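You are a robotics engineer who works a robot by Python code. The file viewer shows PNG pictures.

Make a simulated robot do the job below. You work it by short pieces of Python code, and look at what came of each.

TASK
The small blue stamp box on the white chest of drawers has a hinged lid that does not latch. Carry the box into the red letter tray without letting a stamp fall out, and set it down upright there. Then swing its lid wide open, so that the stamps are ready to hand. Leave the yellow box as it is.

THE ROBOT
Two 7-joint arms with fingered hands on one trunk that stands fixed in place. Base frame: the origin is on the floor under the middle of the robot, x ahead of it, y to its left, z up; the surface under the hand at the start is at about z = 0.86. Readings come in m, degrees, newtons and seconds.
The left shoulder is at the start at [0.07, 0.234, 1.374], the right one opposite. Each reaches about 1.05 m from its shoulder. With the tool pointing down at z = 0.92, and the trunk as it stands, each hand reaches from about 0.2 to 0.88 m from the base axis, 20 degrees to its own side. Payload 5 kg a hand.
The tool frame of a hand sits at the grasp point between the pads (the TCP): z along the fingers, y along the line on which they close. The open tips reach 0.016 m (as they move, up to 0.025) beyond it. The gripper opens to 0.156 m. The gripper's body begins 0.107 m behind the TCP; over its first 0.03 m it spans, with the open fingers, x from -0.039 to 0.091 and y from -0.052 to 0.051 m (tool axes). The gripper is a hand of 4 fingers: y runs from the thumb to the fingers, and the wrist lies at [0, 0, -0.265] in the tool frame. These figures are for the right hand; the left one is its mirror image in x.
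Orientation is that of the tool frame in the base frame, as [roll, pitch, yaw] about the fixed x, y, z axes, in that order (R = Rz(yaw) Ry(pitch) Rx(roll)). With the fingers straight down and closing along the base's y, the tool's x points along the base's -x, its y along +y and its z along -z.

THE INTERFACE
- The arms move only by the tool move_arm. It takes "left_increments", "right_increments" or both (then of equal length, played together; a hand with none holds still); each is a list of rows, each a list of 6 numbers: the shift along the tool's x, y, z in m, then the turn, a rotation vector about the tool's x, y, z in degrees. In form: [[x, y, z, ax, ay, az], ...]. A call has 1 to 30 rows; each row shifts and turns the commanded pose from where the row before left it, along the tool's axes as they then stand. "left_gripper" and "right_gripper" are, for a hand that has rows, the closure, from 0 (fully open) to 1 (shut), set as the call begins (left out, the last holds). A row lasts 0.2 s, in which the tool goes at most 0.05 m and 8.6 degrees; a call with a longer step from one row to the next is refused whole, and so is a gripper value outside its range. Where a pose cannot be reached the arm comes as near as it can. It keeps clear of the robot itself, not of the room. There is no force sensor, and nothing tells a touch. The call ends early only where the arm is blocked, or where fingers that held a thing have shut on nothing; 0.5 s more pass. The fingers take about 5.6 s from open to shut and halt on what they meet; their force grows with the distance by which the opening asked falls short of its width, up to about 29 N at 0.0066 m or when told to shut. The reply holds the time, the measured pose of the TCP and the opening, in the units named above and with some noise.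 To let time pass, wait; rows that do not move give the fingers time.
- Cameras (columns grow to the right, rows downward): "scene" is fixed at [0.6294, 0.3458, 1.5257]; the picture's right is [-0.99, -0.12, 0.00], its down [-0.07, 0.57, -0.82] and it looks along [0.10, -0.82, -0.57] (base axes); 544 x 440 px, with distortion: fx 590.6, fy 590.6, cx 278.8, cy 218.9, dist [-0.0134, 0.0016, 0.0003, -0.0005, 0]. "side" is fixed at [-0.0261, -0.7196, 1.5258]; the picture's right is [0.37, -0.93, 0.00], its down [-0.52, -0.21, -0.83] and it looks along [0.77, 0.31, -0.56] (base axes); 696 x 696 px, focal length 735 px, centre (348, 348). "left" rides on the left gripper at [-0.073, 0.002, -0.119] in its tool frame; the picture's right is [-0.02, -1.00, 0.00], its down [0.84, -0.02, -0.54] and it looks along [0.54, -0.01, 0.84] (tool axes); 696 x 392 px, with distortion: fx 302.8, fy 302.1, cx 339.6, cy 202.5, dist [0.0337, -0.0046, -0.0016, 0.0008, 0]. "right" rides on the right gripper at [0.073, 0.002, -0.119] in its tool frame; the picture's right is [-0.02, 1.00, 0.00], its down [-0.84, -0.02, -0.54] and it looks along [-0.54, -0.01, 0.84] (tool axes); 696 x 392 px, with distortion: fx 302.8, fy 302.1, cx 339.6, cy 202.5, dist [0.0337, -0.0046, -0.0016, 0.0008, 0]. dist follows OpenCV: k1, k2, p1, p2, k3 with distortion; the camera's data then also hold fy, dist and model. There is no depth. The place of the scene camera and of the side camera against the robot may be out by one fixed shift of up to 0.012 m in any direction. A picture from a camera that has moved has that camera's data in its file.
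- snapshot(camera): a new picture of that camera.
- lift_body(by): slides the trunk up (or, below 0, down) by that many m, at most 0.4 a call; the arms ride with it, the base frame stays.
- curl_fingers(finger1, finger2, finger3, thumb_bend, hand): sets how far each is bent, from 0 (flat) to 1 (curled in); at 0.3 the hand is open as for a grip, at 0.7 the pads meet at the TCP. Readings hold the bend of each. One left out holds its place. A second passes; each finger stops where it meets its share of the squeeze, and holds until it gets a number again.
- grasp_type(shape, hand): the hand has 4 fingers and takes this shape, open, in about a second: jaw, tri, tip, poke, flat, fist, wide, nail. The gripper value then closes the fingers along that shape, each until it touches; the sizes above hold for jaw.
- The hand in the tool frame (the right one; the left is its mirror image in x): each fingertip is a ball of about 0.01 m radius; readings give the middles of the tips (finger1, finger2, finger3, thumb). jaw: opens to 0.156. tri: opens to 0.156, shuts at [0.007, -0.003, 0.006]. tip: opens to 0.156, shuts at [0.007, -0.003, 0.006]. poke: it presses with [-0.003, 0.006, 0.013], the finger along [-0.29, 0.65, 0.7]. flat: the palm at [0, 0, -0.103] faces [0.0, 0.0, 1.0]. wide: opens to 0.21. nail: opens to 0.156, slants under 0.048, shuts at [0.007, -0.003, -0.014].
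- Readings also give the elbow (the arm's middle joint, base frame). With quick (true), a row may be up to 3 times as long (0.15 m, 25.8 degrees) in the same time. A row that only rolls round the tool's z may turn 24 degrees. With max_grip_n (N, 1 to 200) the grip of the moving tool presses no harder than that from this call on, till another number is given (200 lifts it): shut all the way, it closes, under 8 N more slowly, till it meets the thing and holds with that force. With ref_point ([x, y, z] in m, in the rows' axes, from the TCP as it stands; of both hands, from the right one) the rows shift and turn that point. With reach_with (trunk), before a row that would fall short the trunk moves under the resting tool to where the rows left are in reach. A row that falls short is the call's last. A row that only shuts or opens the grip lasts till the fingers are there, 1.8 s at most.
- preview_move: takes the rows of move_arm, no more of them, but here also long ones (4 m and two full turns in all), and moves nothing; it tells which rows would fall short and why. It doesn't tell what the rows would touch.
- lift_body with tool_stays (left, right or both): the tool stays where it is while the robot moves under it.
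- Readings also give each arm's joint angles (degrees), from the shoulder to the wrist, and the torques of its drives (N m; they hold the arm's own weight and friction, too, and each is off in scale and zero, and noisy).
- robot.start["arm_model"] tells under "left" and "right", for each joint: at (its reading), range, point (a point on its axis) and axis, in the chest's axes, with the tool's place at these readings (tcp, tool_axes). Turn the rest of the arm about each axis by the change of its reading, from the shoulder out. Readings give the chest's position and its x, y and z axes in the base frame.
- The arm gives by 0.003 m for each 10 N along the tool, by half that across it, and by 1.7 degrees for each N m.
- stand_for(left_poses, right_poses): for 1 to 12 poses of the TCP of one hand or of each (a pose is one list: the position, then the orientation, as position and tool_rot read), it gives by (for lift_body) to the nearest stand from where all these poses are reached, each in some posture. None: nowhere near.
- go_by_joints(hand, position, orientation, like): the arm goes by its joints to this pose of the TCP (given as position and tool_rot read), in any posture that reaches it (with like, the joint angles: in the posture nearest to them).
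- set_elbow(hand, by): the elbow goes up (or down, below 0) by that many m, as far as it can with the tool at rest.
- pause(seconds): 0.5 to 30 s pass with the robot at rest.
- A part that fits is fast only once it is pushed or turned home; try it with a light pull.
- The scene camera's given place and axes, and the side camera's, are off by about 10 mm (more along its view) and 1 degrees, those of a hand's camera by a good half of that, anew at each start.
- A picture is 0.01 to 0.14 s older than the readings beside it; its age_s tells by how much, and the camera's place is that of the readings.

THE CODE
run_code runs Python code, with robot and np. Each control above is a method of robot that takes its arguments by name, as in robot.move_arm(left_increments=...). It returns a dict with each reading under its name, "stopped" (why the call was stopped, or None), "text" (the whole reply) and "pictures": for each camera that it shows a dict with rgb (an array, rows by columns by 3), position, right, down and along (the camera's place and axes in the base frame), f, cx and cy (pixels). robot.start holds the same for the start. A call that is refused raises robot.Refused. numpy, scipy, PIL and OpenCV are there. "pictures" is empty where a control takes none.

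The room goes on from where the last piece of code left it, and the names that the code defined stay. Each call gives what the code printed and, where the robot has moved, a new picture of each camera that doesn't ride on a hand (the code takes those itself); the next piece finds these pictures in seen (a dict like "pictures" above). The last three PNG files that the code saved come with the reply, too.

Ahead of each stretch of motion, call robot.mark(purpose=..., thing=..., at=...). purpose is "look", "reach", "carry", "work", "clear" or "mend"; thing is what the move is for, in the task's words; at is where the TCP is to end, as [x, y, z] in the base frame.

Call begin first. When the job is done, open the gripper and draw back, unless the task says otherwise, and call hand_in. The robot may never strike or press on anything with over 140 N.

Request:
begin()

```text
The code runs in /workdir/runs/start0.
t: 0.0
left_position: [0.535, -0.0076, 1.1931]
left_tool_rot: [-180.0, 0.0, 180.0]
left_finger_gap: 0.156
left_shape: jaw
left_bend: [0.3, 0.3, 0.3, 0.3]
left_fingertips: [[-0.0219, 0.0881, 0.0062], [0.0231, 0.088, 0.0062], [0.0221, -0.0882, 0.0062], [-0.0223, -0.0878, 0.0058]]
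left_joint angles: [86.0, 29.5, -74.7, 95.1, -92.4, 103.6, -25.2]
left_joint torques: [34.48, 0.09, 16.14, 1.55, 0.76, -0.06, 0.15]
left_elbow: [0.395, 0.3809, 1.3596]
right_position: [0.4591, -0.5793, 1.1833]
right_tool_rot: [180.0, -0.1, -180.0]
right_finger_gap: 0.1562
right_shape: jaw
right_bend: [0.3, 0.3, 0.3, 0.3]
right_fingertips: [[0.022, 0.0873, 0.0056], [-0.022, 0.0869, 0.0059], [-0.0226, -0.0866, 0.006], [0.0218, -0.0871, 0.0057]]
right_joint angles: [25.3, 114.5, -34.4, 96.5, -68.6, 81.2, 82.4]
right_joint torques: [9.56, 21.37, 13.88, -4.29, 1.21, 0.04, -0.07]
right_elbow: [0.0396, -0.561, 1.5029]
trunk travel left (down, up): [-0.76, 0.18]
chest position: [0.0004, 0.0002, 1.3738]
chest axes: [[1.0, 0.0002, -0.0001], [-0.0002, 1.0, 0.0002], [0.0001, -0.0002, 1.0]]
at 0 s; pictures: scene, side
```

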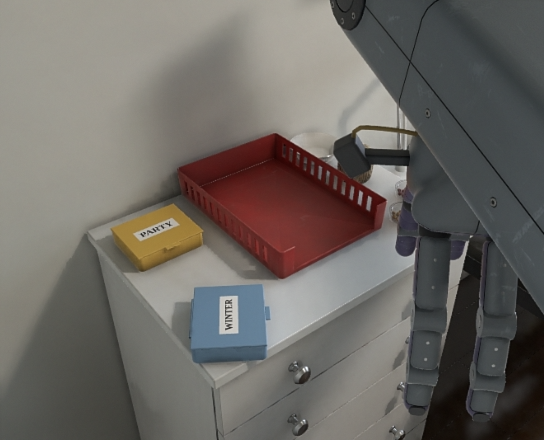

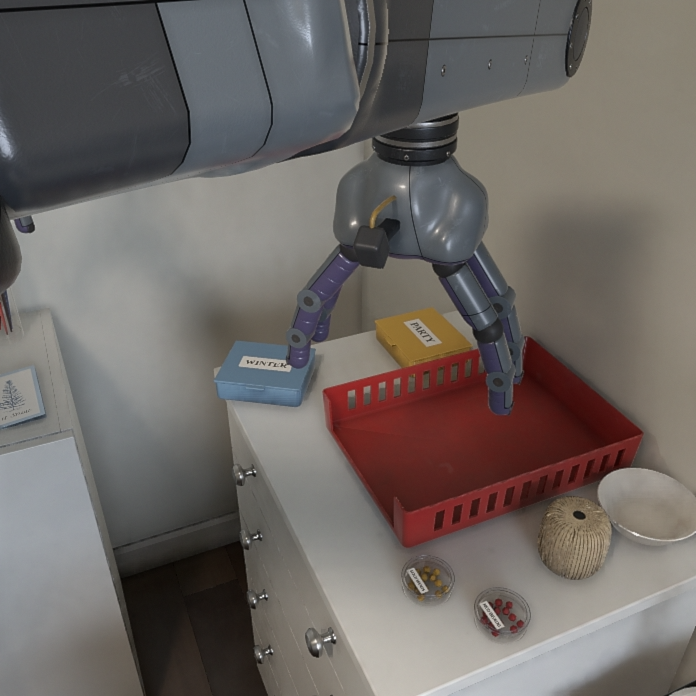

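```python
from PIL import Image
import cv2, json
print({k:v for k,v in robot.start.items() if k not in('pictures','text')})
P={}
for c in ['scene','side','left','right']:
    r=robot.snapshot(camera=c)
    p=r['pictures'][c]; P[c]=p
    print(c,{k:v for k,v in p.items() if k!='rgb'})
    Image.fromarray(p['rgb']).save(f's0_{c}.png')
P0=P
def crop(p,box,s,name):
    im=Image.fromarray(p['rgb'] if isinstance(p,dict) else p).crop(box); im=im.resize((im.width*s,im.height*s),Image.BICUBIC); im.save(name)
crop(P['left'],(0,0,696,392),2,'a.png');crop(P['right'],(0,0,696,392),2,'b.png')
crop(P['scene'],(80,110,420,400),3,'c.png')
```

```text
{'stopped': None, 't': 0.0, 'left_position': [0.535, -0.0076, 1.1931], 'left_tool_rot': [-180.0, 0.0, 180.0], 'left_finger_gap': 0.156, 'left_shape': 'jaw', 'left_bend': [0.3, 0.3, 0.3, 0.3], 'left_fingertips': [[-0.0219, 0.0881, 0.0062], [0.0231, 0.088, 0.0062], [0.0221, -0.0882, 0.0062], [-0.0223, -0.0878, 0.0058]], 'left_joint angles': [86.0, 29.5, -74.7, 95.1, -92.4, 103.6, -25.2], 'left_joint torques': [34.48, 0.09, 16.14, 1.55, 0.76, -0.06, 0.15], 'left_elbow': [0.395, 0.3809, 1.3596], 'right_position': [0.4591, -0.5793, 1.1833], 'right_tool_rot': [180.0, -0.1, -180.0], 'right_finger_gap': 0.1562, 'right_shape': 'jaw', 'right_bend': [0.3, 0.3, 0.3, 0.3], 'right_fingertips': [[0.022, 0.0873, 0.0056], [-0.022, 0.0869, 0.0059], [-0.0226, -0.0866, 0.006], [0.0218, -0.0871, 0.0057]], 'right_joint angles': [25.3, 114.5, -34.4, 96.5, -68.6, 81.2, 82.4], 'right_joint torques': [9.56, 21.37, 13.88, -4.29, 1.21, 0.04, -0.07], 'right_elbow': [0.0396, -0.561, 1.5029], 'trunk travel left (down, up)': [-0.76, 0.18], 'chest position': [0.0004, 0.0002, 1.3738], 'chest axes': [[1.0, 0.0002, -0.0001], [-0.0002, 1.0, 0.0002], [0.0001, -0.0002, 1.0]], 'arm_model':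 {'left': {'at': [85.99, 29.5, -74.69, 95.07, -92.37, 103.58, -25.17], 'range': [[-66.0, 170.0], [-23.0, 147.0], [-147.0, 147.0], [2.0, 144.0], [-164.0, 164.0], [-115.0, 115.0], [-172.0, 172.0]], 'point': [[0.0698, 0.1573, 0.0001], [0.0698, 0.2339, 0.0], [0.1613, 0.2858, -0.0064], [0.3911, 0.3793, -0.0138], [0.4768, 0.274, 0.0167], [0.5343, -0.0076, 0.0842], [0.5343, -0.0076, 0.0292]], 'axis': [[0.0, -1.0, 0.0002], [0.0698, 0.0002, 0.9976], [-0.8683, -0.4924, 0.0608], [0.0624, -0.2301, -0.9712], [-0.4135, 0.8797, -0.235], [0.905, 0.4254, 0.0], [0.0, 0.0001, 1.0]], 'slides': [False, False, False, False, False, False, False], 'tcp': [0.5343, -0.0076, -0.1804], 'tool_axes': [[-1.0, -0.0001, 0.0], [-0.0001, 1.0, -0.0001], [0.0, -0.0001, -1.0]]}, 'right': {'at': [25.29, 114.5, -34.35, 96.46, -68.64, 81.2, 82.37], 'range': [[-66.0, 170.0], [-23.0, 147.0], [-147.0, 147.0], [2.0, 144.0], [-164.0, 164.0], [-115.0, 115.0], [-172.0, 172.0]], 'point': [[0.0698, -0.1567, 0.0001], [0.0698, -0.2333, 0.0001], [0.0511, -0.3292, 0.0397], [0.0392, -0.5607, 0.1283], [0.1695, -0.6089, 0.1194], [0.46, -0.579, 0.0755], [0.46, -0.5791, 0.0205]], 'axis': [[0.0, -1.0, 0.0002], [-0.9041, -0.0001, -0.4274], [-0.1772, -0.9099, 0.3751], [0.1891, 0.3425, 0.9203], [0.9796, -0.1302, -0.1528], [0.1317, 0.9913, -0.0003], [0.0001, -0.0003, -1.0]], 'slides': [False, False, False, False, False, False, False], 'tcp': [0.46, -0.5791, -0.1891], 'tool_axes': [[-1.0, -0.001, -0.0001], [-0.001, 1.0, -0.0003], [0.0001, -0.0003, -1.0]]}}}
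scene {'position': array([0.6294, 0.3458, 1.5257]), 'right': array([-0.9929, -0.1189,  0.    ]), 'down': array([-0.0677,  0.5653, -0.8221]), 'along': array([ 0.0977, -0.8163, -0.5693]), 'f': 590.6, 'cx': 278.8, 'cy': 218.9, 'fy': 590.6, 'dist': array([-0.0134,  0.0016,  0.0003, -0.0005,  0.    ]), 'model': 'radial', 'age_s': 0.079}
side {'position': array([-0.0261, -0.7196,  1.5258]), 'right': array([ 0.37 , -0.929,  0.   ]), 'down': array([-0.5227, -0.2082, -0.8267]), 'along': array([ 0.768 ,  0.3059, -0.5626]), 'f': 734.7, 'cx': 348.0, 'cy': 348.0, 'age_s': 0.102}
left {'position': array([ 0.6076, -0.0054,  1.3121]), 'right': array([ 2.470e-02, -9.997e-01,  4.000e-04]), 'down': array([-0.8388, -0.0206,  0.544 ]), 'along': array([-0.5439, -0.0138, -0.839 ]), 'f': 302.8, 'cx': 339.6, 'cy': 202.5, 'fy': 302.1, 'dist': array([ 0.0337, -0.0046, -0.0016,  0.0008,  0.    ]), 'model': 'radial', 'age_s': 0.046}
right {'position': array([ 0.3874, -0.5781,  1.3018]), 'right': array([ 2.360e-02,  9.997e-01, -3.000e-04]), 'down': array([ 0.8389, -0.0196,  0.5439]), 'along': array([ 0.5438, -0.0131, -0.8391]), 'f': 302.8, 'cx': 339.6, 'cy': 202.5, 'fy': 302.1, 'dist': array([ 0.0337, -0.0046, -0.0016,  0.0008,  0.    ]), 'model': 'radial', 'age_s': 0.034}
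at 0 s; pictures: a.png, b.png, c.png
```

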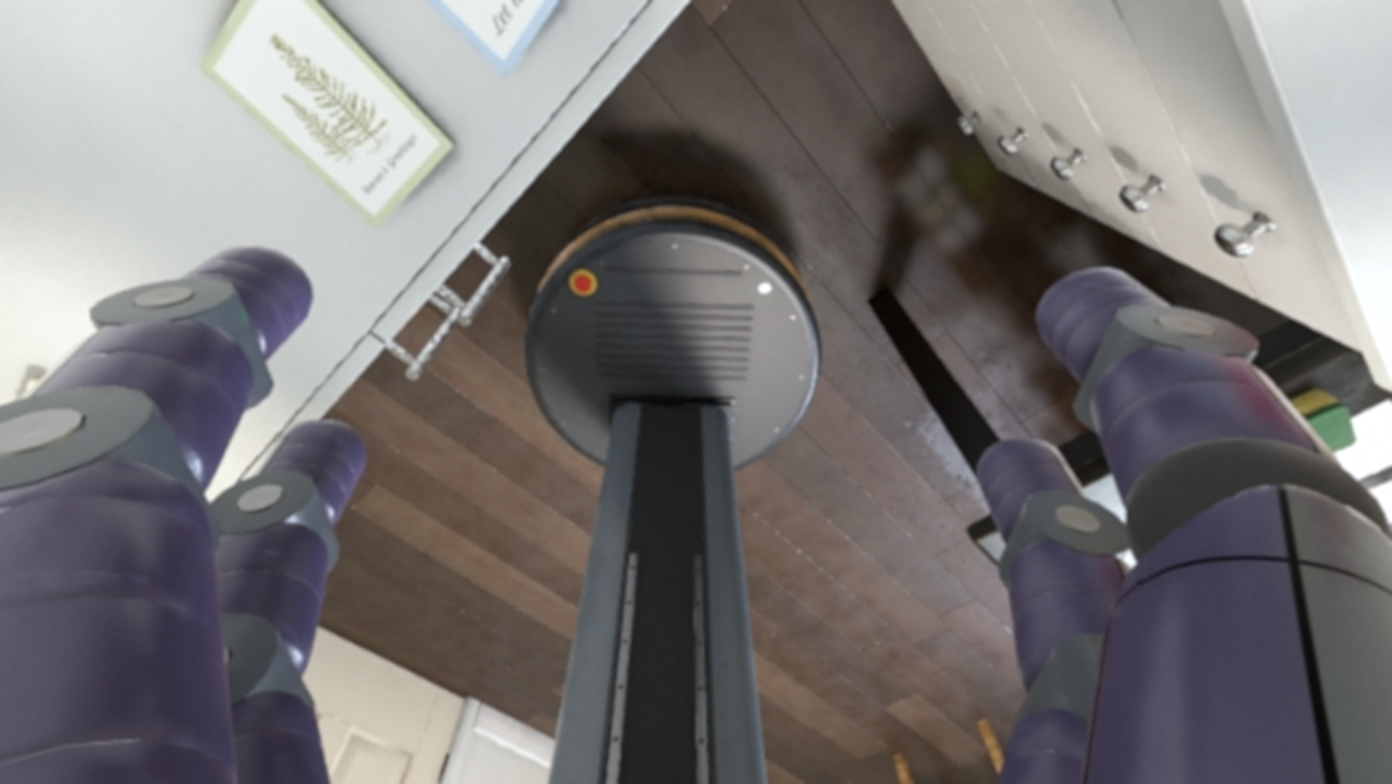

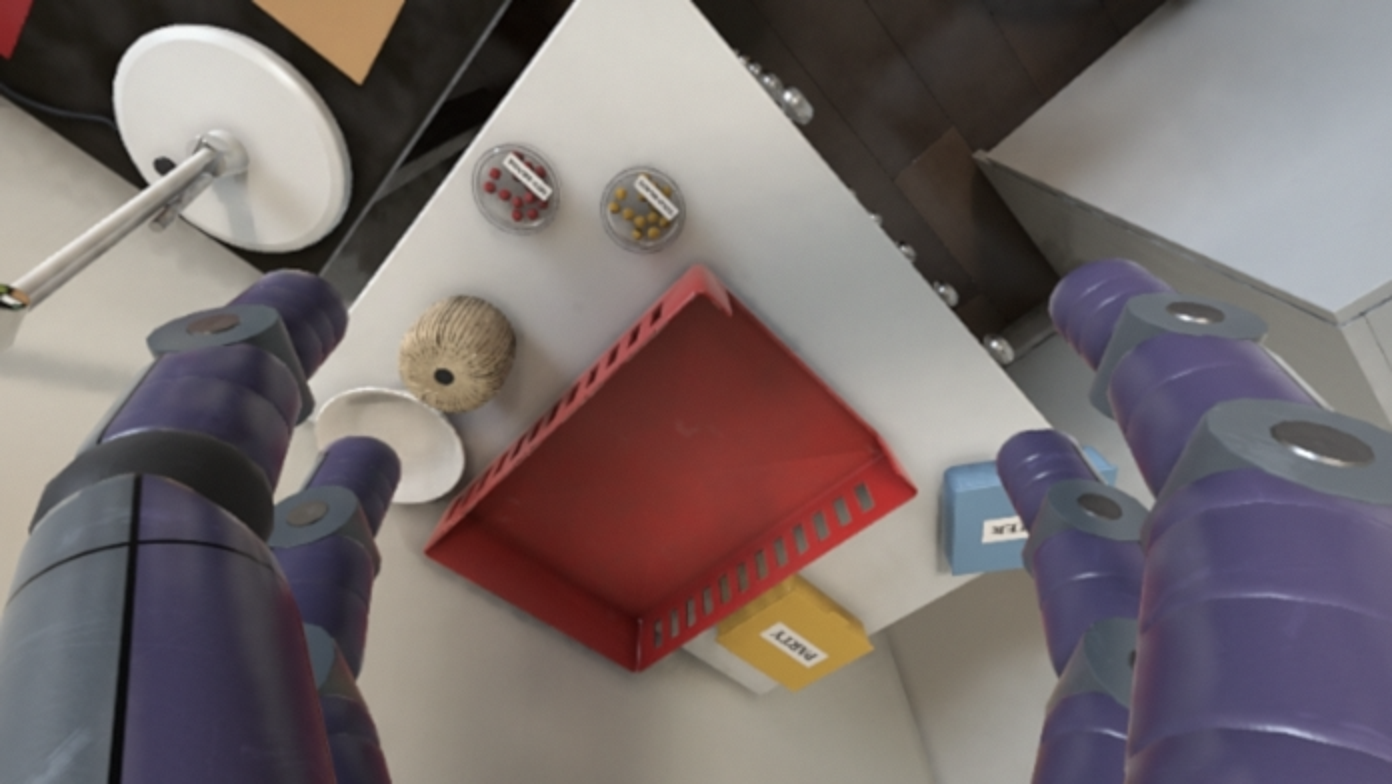

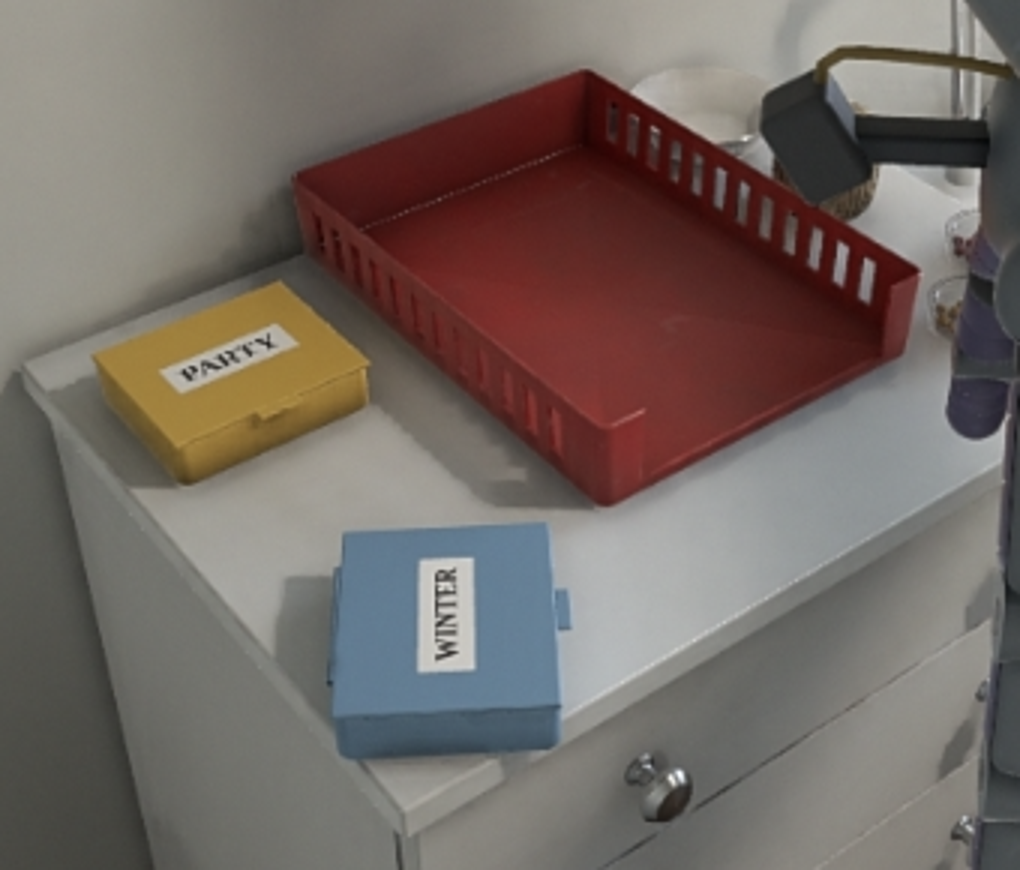

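```python
def avg(c,n=6):
    ps=[robot.snapshot(camera=c)['pictures'][c] for i in range(n)]
    p=dict(ps[-1]); p['rgb']=np.mean([q['rgb'].astype(float) for q in ps],0).round().astype(np.uint8)
    for k in ['position','right','down','along']: p[k]=np.mean([q[k] for q in ps],0)
    return p
P0={c:avg(c) for c in ['scene','side','right']}
crop(P0['scene'],(175,270,295,380),9,'a.png')
crop(P0['side'],(200,320,340,430),9,'b.png')
crop(P0['right'],(440,195,580,305),9,'c.png')
```

```text
at 0 s; pictures: a.png, b.png, c.png
```

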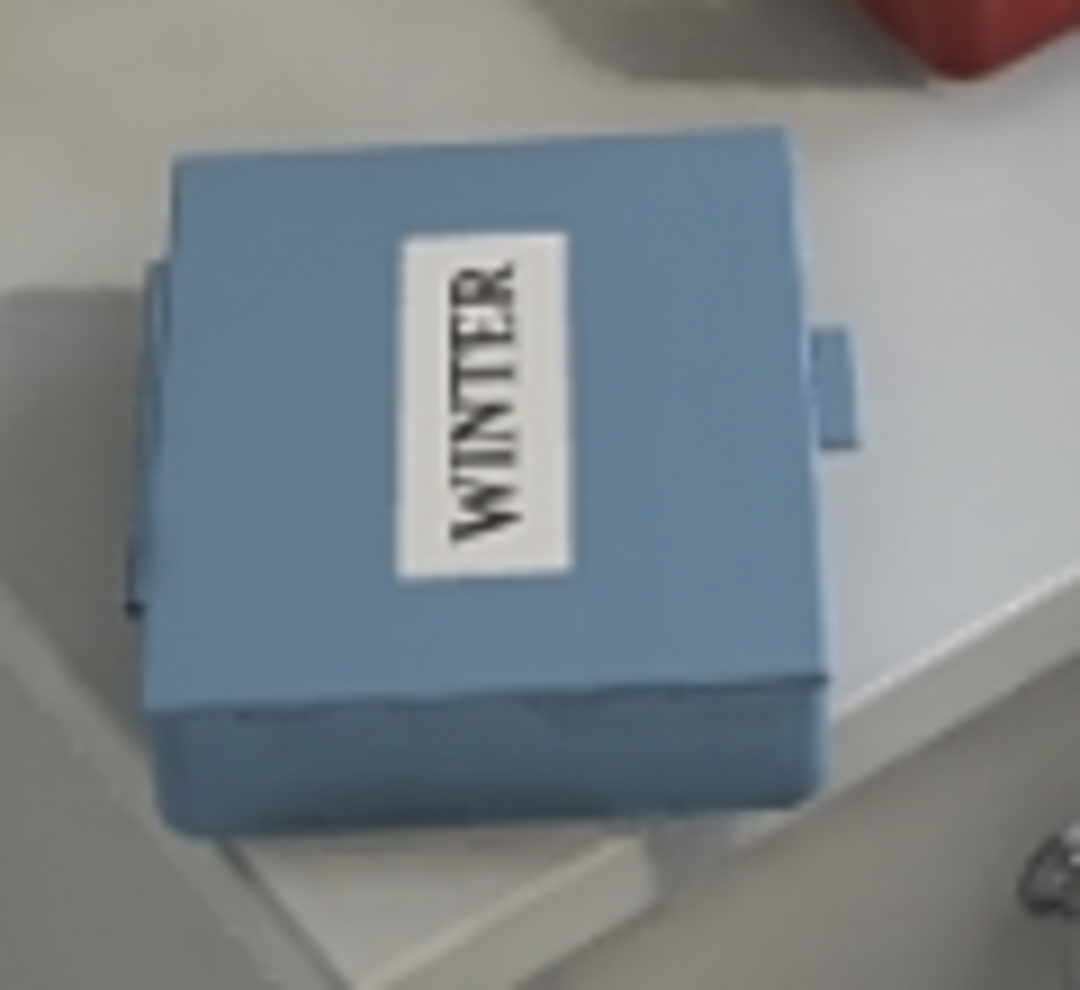

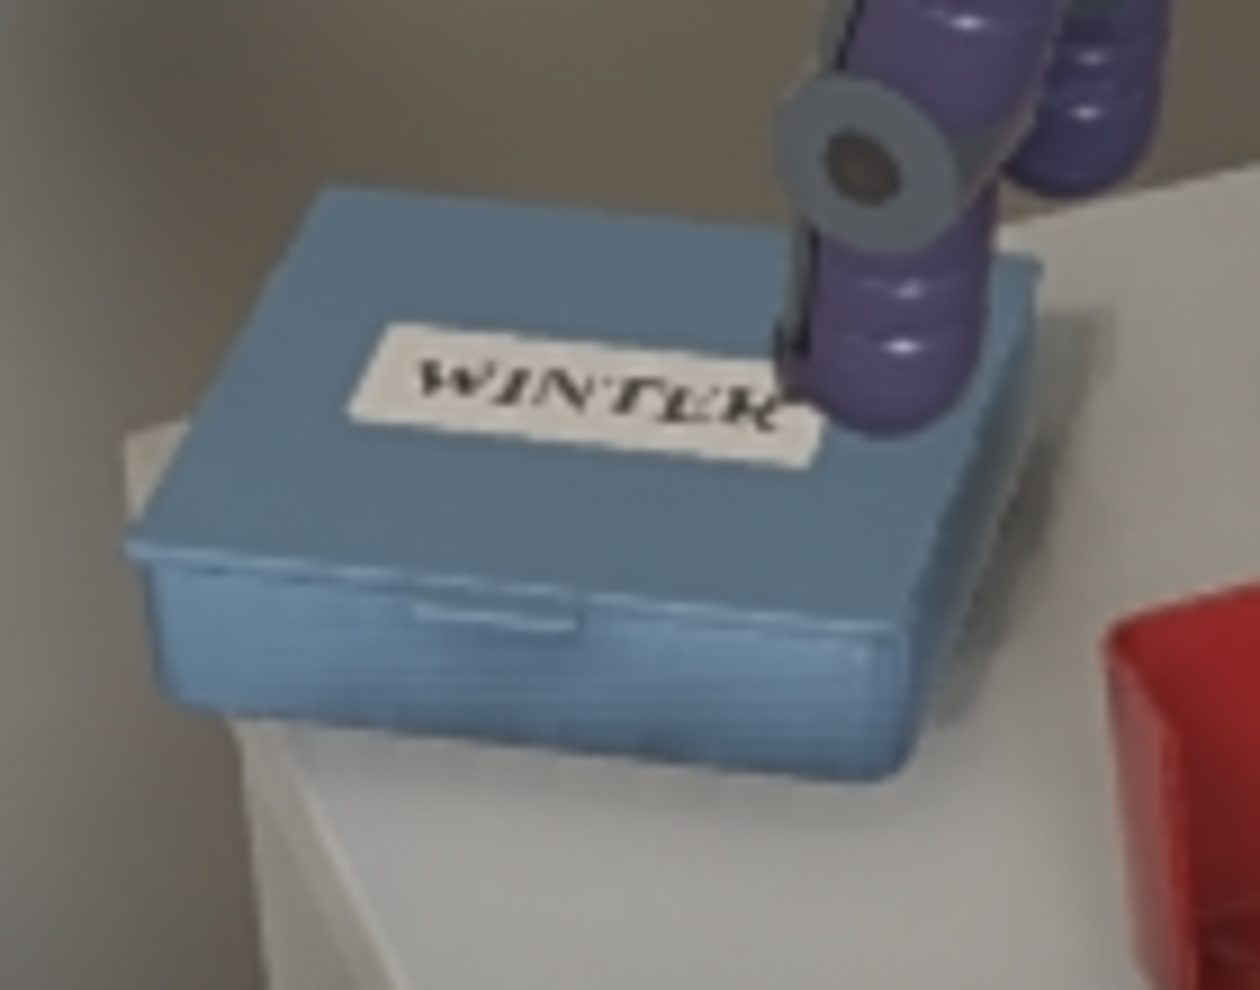

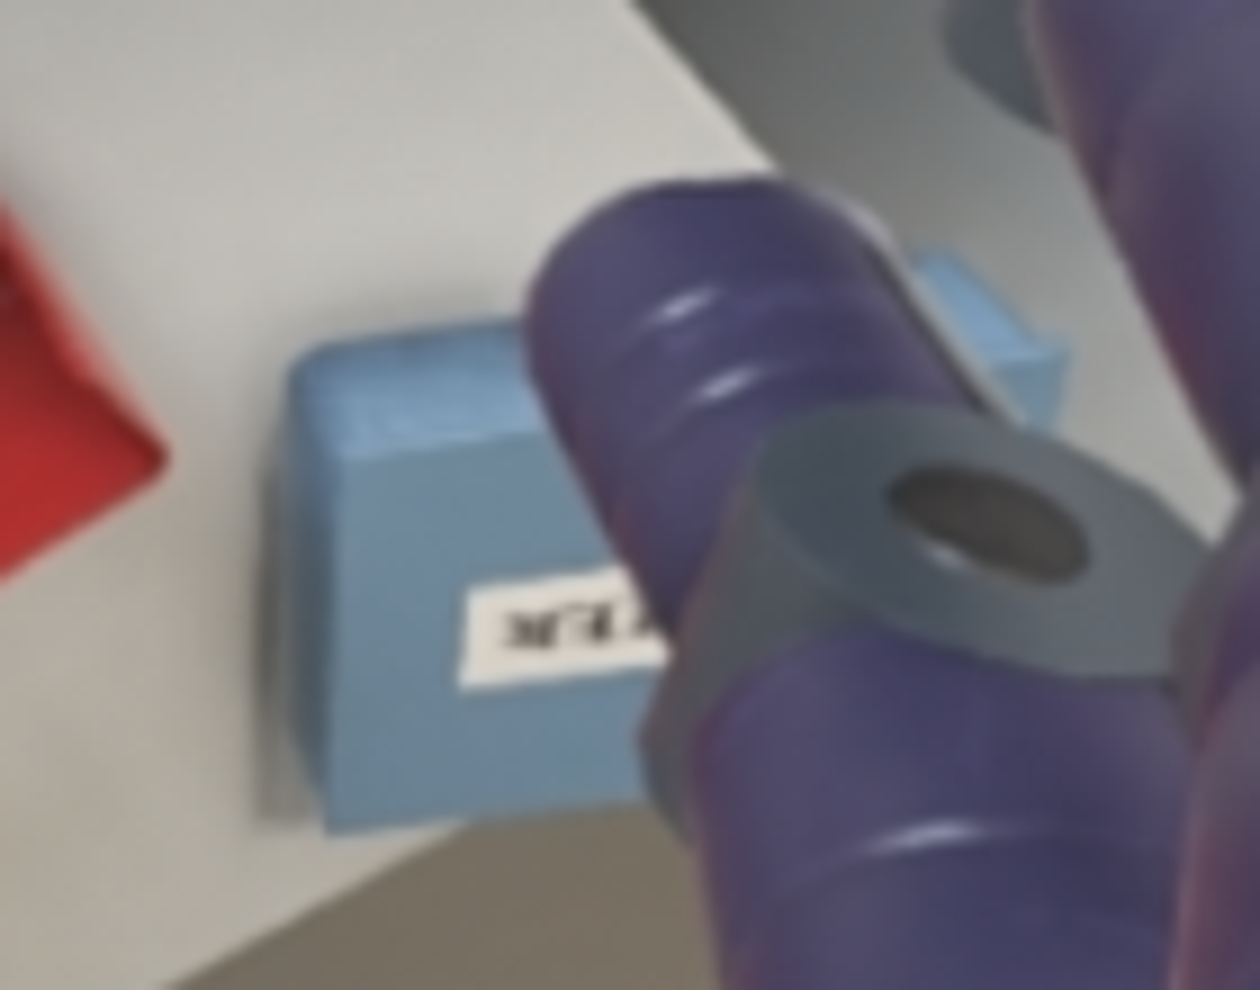

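```python
crop(P0['scene'],(80,120,400,400),4,'a.png')
crop(P0['side'],(280,290,660,570),4,'b.png')
crop(P0['right'],(190,110,490,360),5,'c.png')
```

```text
at 0 s; pictures: a.png, b.png, c.png
```

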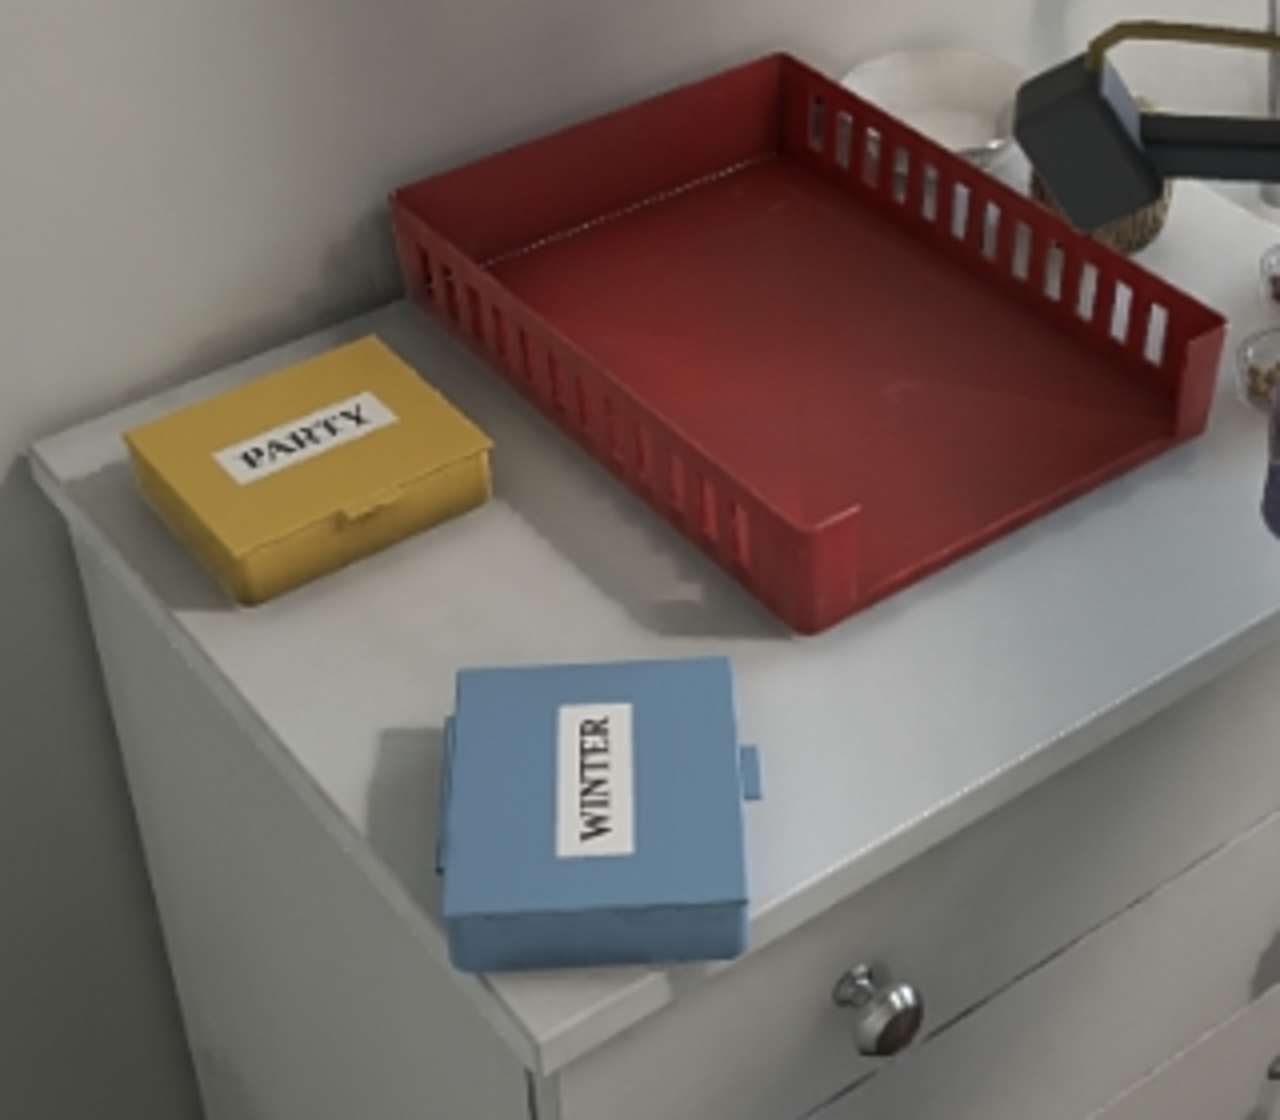

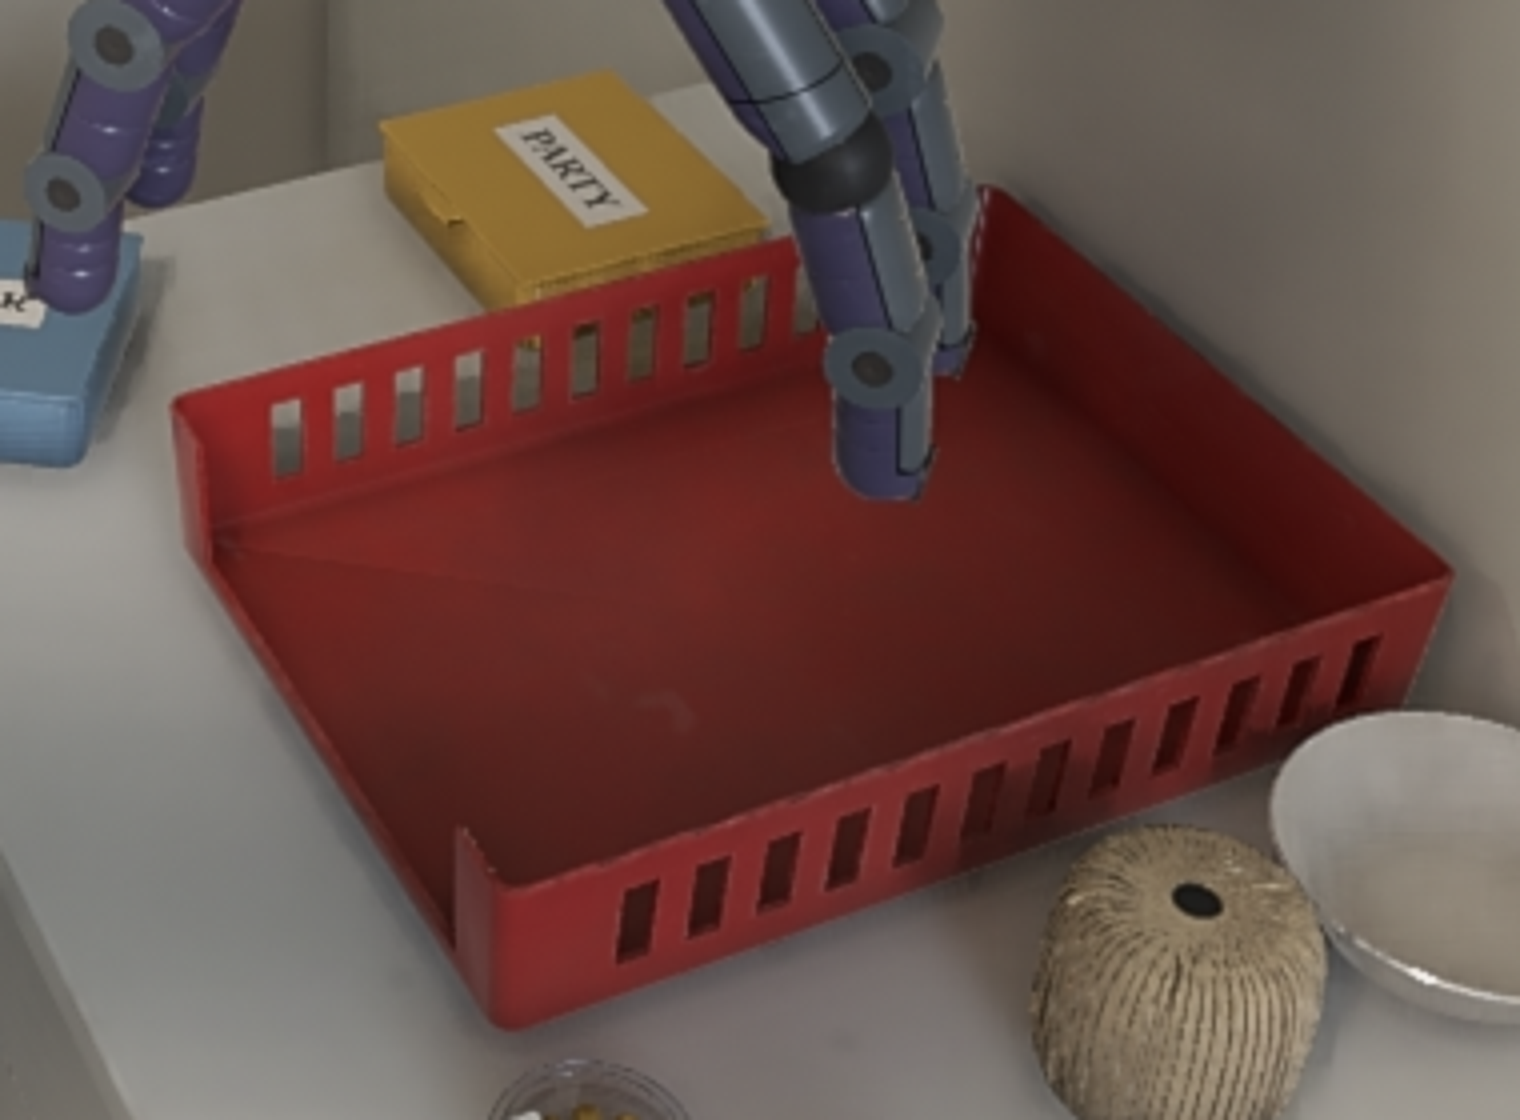

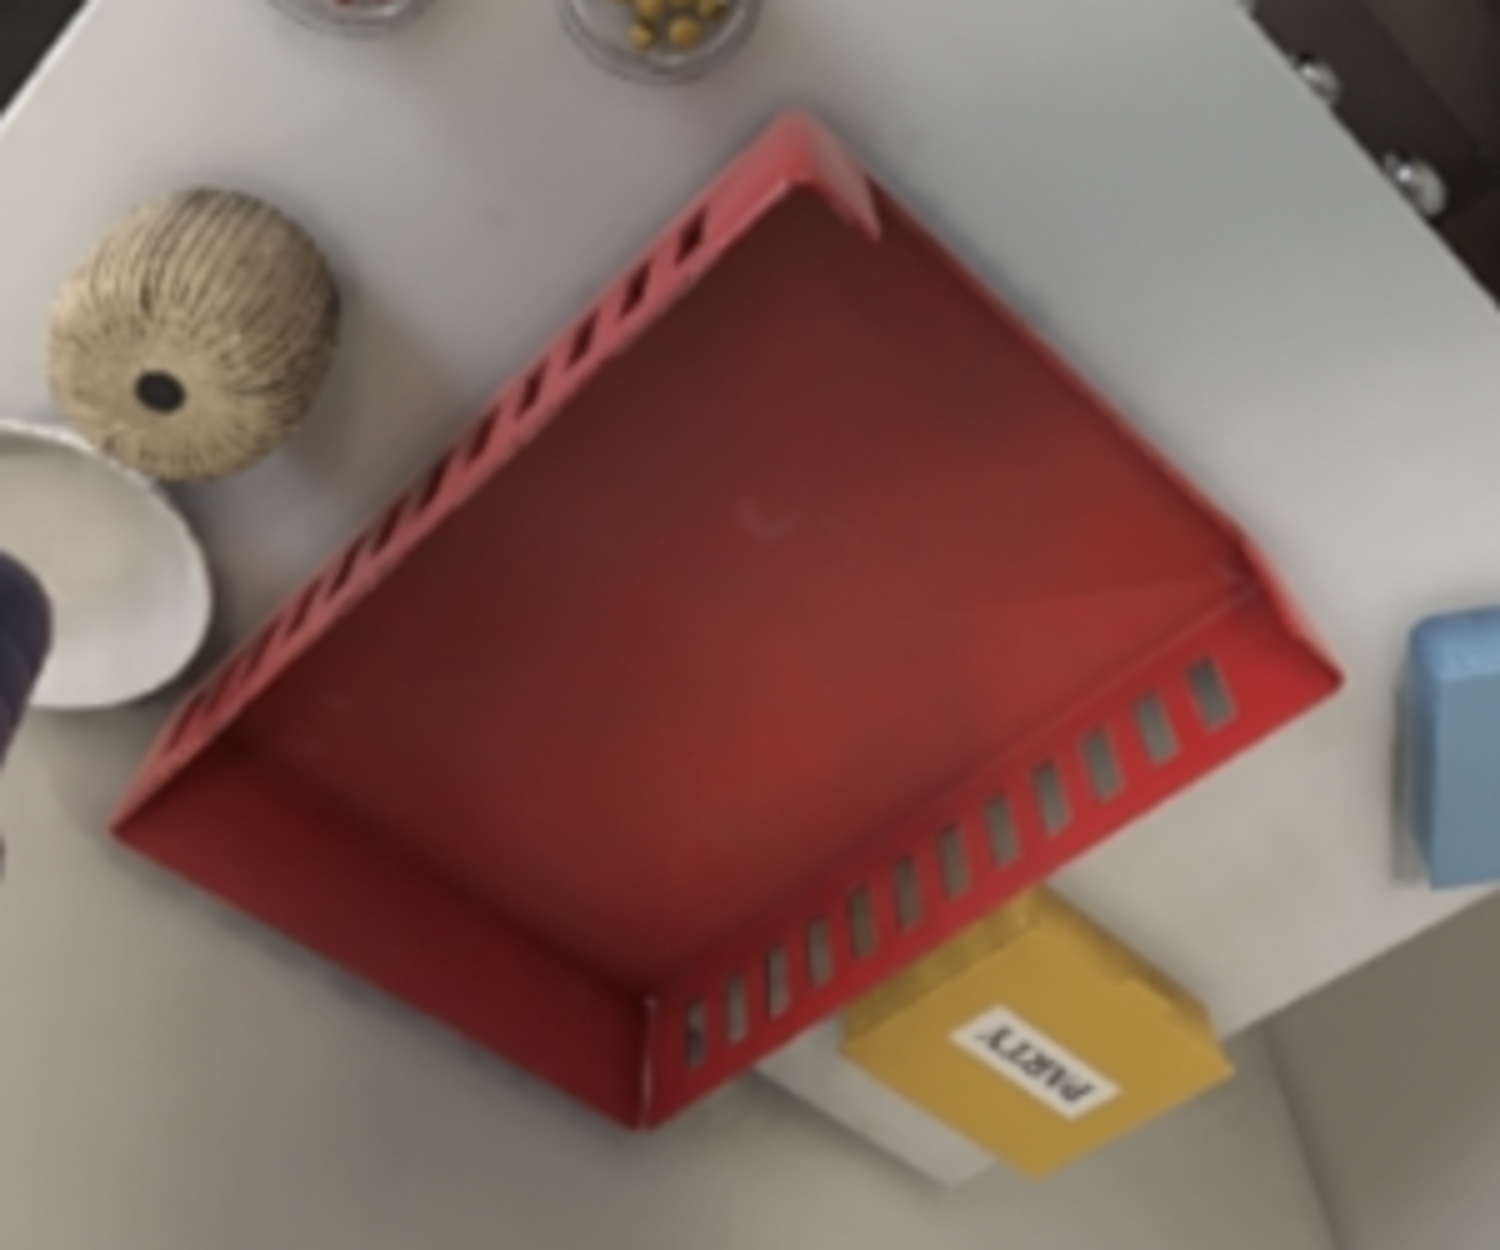

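```python
from scipy.spatial.transform import Rotation as Rot
from scipy.optimize import least_squares
from PIL import ImageDraw
np.set_printoptions(precision=4,suppress=True,linewidth=160)
def camR(p):
    M=np.array([p['right'],p['down'],p['along']]).T
    u,s,vt=np.linalg.svd(M); return u@vt
def proj(p,X,d=None):
    R=camR(p); t=np.array(p['position'])
    if d is not None:
        t=t+R@d[:3]; R=R@Rot.from_rotvec(d[3:6]).as_matrix()
    Xc=(np.atleast_2d(X)-t)@R
    x=Xc[:,0]/Xc[:,2]; y=Xc[:,1]/Xc[:,2]
    if 'dist' in p:
        k1,k2,p1,p2,k3=p['dist']; r2=x*x+y*y; k=1+k1*r2+k2*r2*r2+k3*r2**3
        x,y=x*k+2*p1*x*y+p2*(r2+2*x*x), y*k+p1*(r2+2*y*y)+2*p2*x*y
    return np.c_[p['f']*x+p['cx'],p.get('fy',p['f'])*y+p['cy']]
def ray(p,uv,d=None):
    R=camR(p); t=np.array(p['position'])
    if d is not None:
        t=t+R@d[:3]; R=R@Rot.from_rotvec(d[3:6]).as_matrix()
    K=np.array([[p['f'],0,p['cx']],[0,p.get('fy',p['f']),p['cy']],[0,0,1]])
    n=cv2.undistortPoints(np.array([[uv]],float),K,np.array(p.get('dist',np.zeros(5)),float))[0,0]
    v=R@np.array([n[0],n[1],1]); return t,v/np.linalg.norm(v)
def onz(p,uv,z,d=None):
    t,v=ray(p,uv,d); return t+v*(z-t[2])/v[2]
def tri(rs):
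    A=sum(np.eye(3)-np.outer(v,v) for t,v in rs); b=sum((np.eye(3)-np.outer(v,v))@t for t,v in rs)
    return np.linalg.solve(A,b)
obs=[]
def add(pic,cam,x0,y0,s,**k):
    for n,(X,Y) in k.items(): obs.append((n,cam,pic,np.array([x0+X/s-0.5,y0+Y/s-0.5])))
add(P0['scene'],'scene',175,270,9,bBR=(177,158),bFR=(789,127),bFL=(828,677),bBL=(143,712),lBR=(404,238),lFR=(567,232),lFL=(572,569),lBL=(396,578),tabR=(849,327),tabL=(859,444))
add(P0['side'],'side',200,320,9,bBL=(325,183),bBR=(1042,260),bFR=(897,625),bFL=(127,541),lBL=(388,323),lFL=(347,414),lFR=(809,468),tabL=(414,608),tabR=(574,623))
add(P0['right'],'right',440,195,9,bFR=(342,460),bBR=(328,835),bFL=(1070,350),lFR=(470,588),lBR=(459,691))
add(P0['scene'],'scene',80,120,4,tFL=(805,530),tFR=(1228,321),tBR=(781,52),tBL=(390,194),yFL=(238,553),yFR=(494,443),yBR=(373,335),yBL=(123,434),pBL=(213,455),pFL=(240,485),pFR=(398,419),pBR=(369,391),cFL=(543,1045),cBL=(28,447))
add(P0['side'],'side',280,290,4,tFL=(172,402),tFR=(503,889),tBR=(1452,570),tBL=(986,184),yFL=(379,124),yFR=(516,287),yBR=(768,221),yBL=(612,70),pFL=(495,127),pBL=(552,114),pBR=(648,211),pFR=(587,228),tw=(1197,900))
add(P0['side'],'side',200,320,9,cFL=(124,436))
add(P0['right'],'right',190,110,5,tFL=(1343,682),tFR=(797,176),tBR=(110,830),tBL=(645,1135),yFL=(1235,1072),yBL=(1038,1181),yBR=(840,1050),pFR=(1001,1005),pBR=(950,1036),pBL=(1072,1118),pFL=(1120,1089),tw=(160,391),cBL=(952,1187))
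names=sorted({o[0] for o in obs})
X0={}
for n in names:
    os_=[o for o in obs if o[0]==n]
    X0[n]=tri([ray(o[2],o[3]) for o in os_])
    print(n,X0[n],[(o[1],(proj(o[2],X0[n])[0]-o[3]).round(1)) for o in os_])
def pose(r,h):
    return np.array(r[h+'_position']),Rot.from_euler('xyz',r[h+'_tool_rot'],degrees=True).as_matrix()
def tipsW(r,h):
    p,R=pose(r,h); return np.array(r[h+'_fingertips'])@R.T+p
def overlay(p,box,s,name,pts=(),balls=(),lines=(),d=None):
    im=Image.fromarray(p['rgb']).crop(box); im=im.resize((im.width*s,im.height*s),Image.BICUBIC); dr=ImageDraw.Draw(im)
    f=lambda X:(proj(p,X,d)+0.5-np.array(box[:2]))*s
    for X in pts:
        u,v=f(X)[0]; dr.line([u-5,v,u+5,v],fill='lime'); dr.line([u,v-5,u,v+5],fill='lime')
    for X,r in balls:
        v=X-p['position']; v/=np.linalg.norm(v); a=np.cross(v,[0.3,0.5,0.1]); a/=np.linalg.norm(a); b=np.cross(v,a)
        q=f(np.array([X+r*(a*np.cos(t)+b*np.sin(t)) for t in np.linspace(0,2*np.pi,40)])); dr.line([tuple(x) for x in q],fill='yellow')
    for L in lines:
        dr.line([tuple(x) for x in f(np.array(L))],fill='cyan')
    im.save(name)
S=robot.start
overlay(P0['side'],(260,260,560,440),5,'a.png',balls=[(x,0.01) for x in tipsW(S,'right')])
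overlay(P0['scene'],(380,200,544,440),5,'b.png',balls=[(x,0.01) for x in tipsW(S,'left')])
overlay(P0['right'],(0,0,696,392),2,'c.png',balls=[(x,0.01) for x in tipsW(S,'right')])
```

```text
bBL [ 0.8108 -0.2065  0.8964] [('scene', array([6.7, 8. ])), ('side', array([ 6. , -7.1]))]
bBR [ 0.8375 -0.3313  0.9005] [('scene', array([4.5, 6.3])), ('side', array([  6. , -10.3])), ('right', array([-0.3, -3.5]))]
bFL [ 0.7088 -0.2268  0.8995] [('scene', array([4.6, 6. ])), ('side', array([  6.4, -10.2])), ('right', array([-1. , -4.6]))]
bFR [ 0.7327 -0.3521  0.9013] [('scene', array([4.3, 5.9])), ('side', array([  6.3, -10.6])), ('right', array([-0.7, -3.9]))]
cBL [ 1.0907 -0.4982  0.8747] [('scene', array([1.2, 2. ])), ('right', array([-0.5,  1.9]))]
cFL [ 0.7729 -0.1847  0.8607] [('scene', array([6.8, 7.6])), ('side', array([ 6.3, -6.6]))]
lBL [ 0.7767 -0.238   0.8973] [('scene', array([6.8, 8. ])), ('side', array([ 6.5, -7.6]))]
lBR [ 0.799  -0.3173  0.9093] [('scene', array([1.2, 1.2])), ('right', array([-0.4,  1.4]))]
lFL [ 0.7497 -0.2445  0.897 ] [('scene', array([6.5, 7.5])), ('side', array([ 6.4, -7.2]))]
lFR [ 0.7664 -0.3205  0.9011] [('scene', array([4.5, 6.2])), ('side', array([  6. , -10.5])), ('right', array([-0.9, -3.8]))]
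pBL [ 0.9767 -0.4531  0.9034] [('scene', array([4.2, 6.4])), ('side', array([ 6. , -9.8])), ('right', array([ 0.6, -2.6]))]
pBR [ 0.9212 -0.5085  0.9038] [('scene', array([4.1, 6.3])), ('side', array([  5.9, -10.3])), ('right', array([ 0.3, -2.4]))]
pFL [ 0.9587 -0.4344  0.9027] [('scene', array([4.3, 6.3])), ('side', array([ 5.9, -9.5])), ('right', array([ 0.6, -2.4]))]
pFR [ 0.9026 -0.4893  0.9031] [('scene', array([4.3, 6.5])), ('side', array([  5.8, -10.5])), ('right', array([-0. , -2.5]))]
tBL [ 0.941  -0.6321  0.9344] [('scene', array([4. , 6.4])), ('side', array([  6.4, -10.7])), ('right', array([ 0.8, -1.9]))]
tBR [ 0.7684 -0.8064  0.9349] [('scene', array([3.5, 6.3])), ('side', array([  6. , -10.8])), ('right', array([-0.7, -0. ]))]
tFL [ 0.7082 -0.3989  0.9301] [('scene', array([4.4, 6.1])), ('side', array([  6.2, -11.1])), ('right', array([-0.9, -3.7]))]
tFR [ 0.5339 -0.5721  0.9325] [('scene', array([4. , 5.6])), ('side', array([  6.5, -12.1])), ('right', array([-1.8, -2.9]))]
tabL [ 0.7079 -0.2796  0.8959] [('scene', array([6.4, 7.1])), ('side', array([ 6.7, -7.3]))]
tabR [ 0.713  -0.3055  0.8971] [('scene', array([6.3, 7.1])), ('side', array([ 6.7, -7.6]))]
tw [ 0.6006 -0.7501  0.9188] [('side', array([ 4.3, -3.4])), ('right', array([ 2.7, -3.3]))]
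yBL [ 1.0223 -0.4646  0.9027] [('scene', array([4.1, 6.3])), ('side', array([  5.4, -10.2])), ('right', array([ 0.3, -2.9]))]
yBR [ 0.9313 -0.5535  0.9037] [('scene', array([4.1, 6.5])), ('side', array([  5.8, -10.1])), ('right', array([ 0.3, -1.8]))]
yFL [ 0.9451 -0.389   0.9027] [('scene', array([4.3, 6.3])), ('side', array([  5.8, -10.1])), ('right', array([ 0.2, -3.2]))]
yFR [ 0.8539 -0.4766  0.9008] [('scene', array([5.4, 7.6])), ('side', array([ 6.1, -9.2]))]
at 0 s; pictures: a.png, b.png, c.png
```

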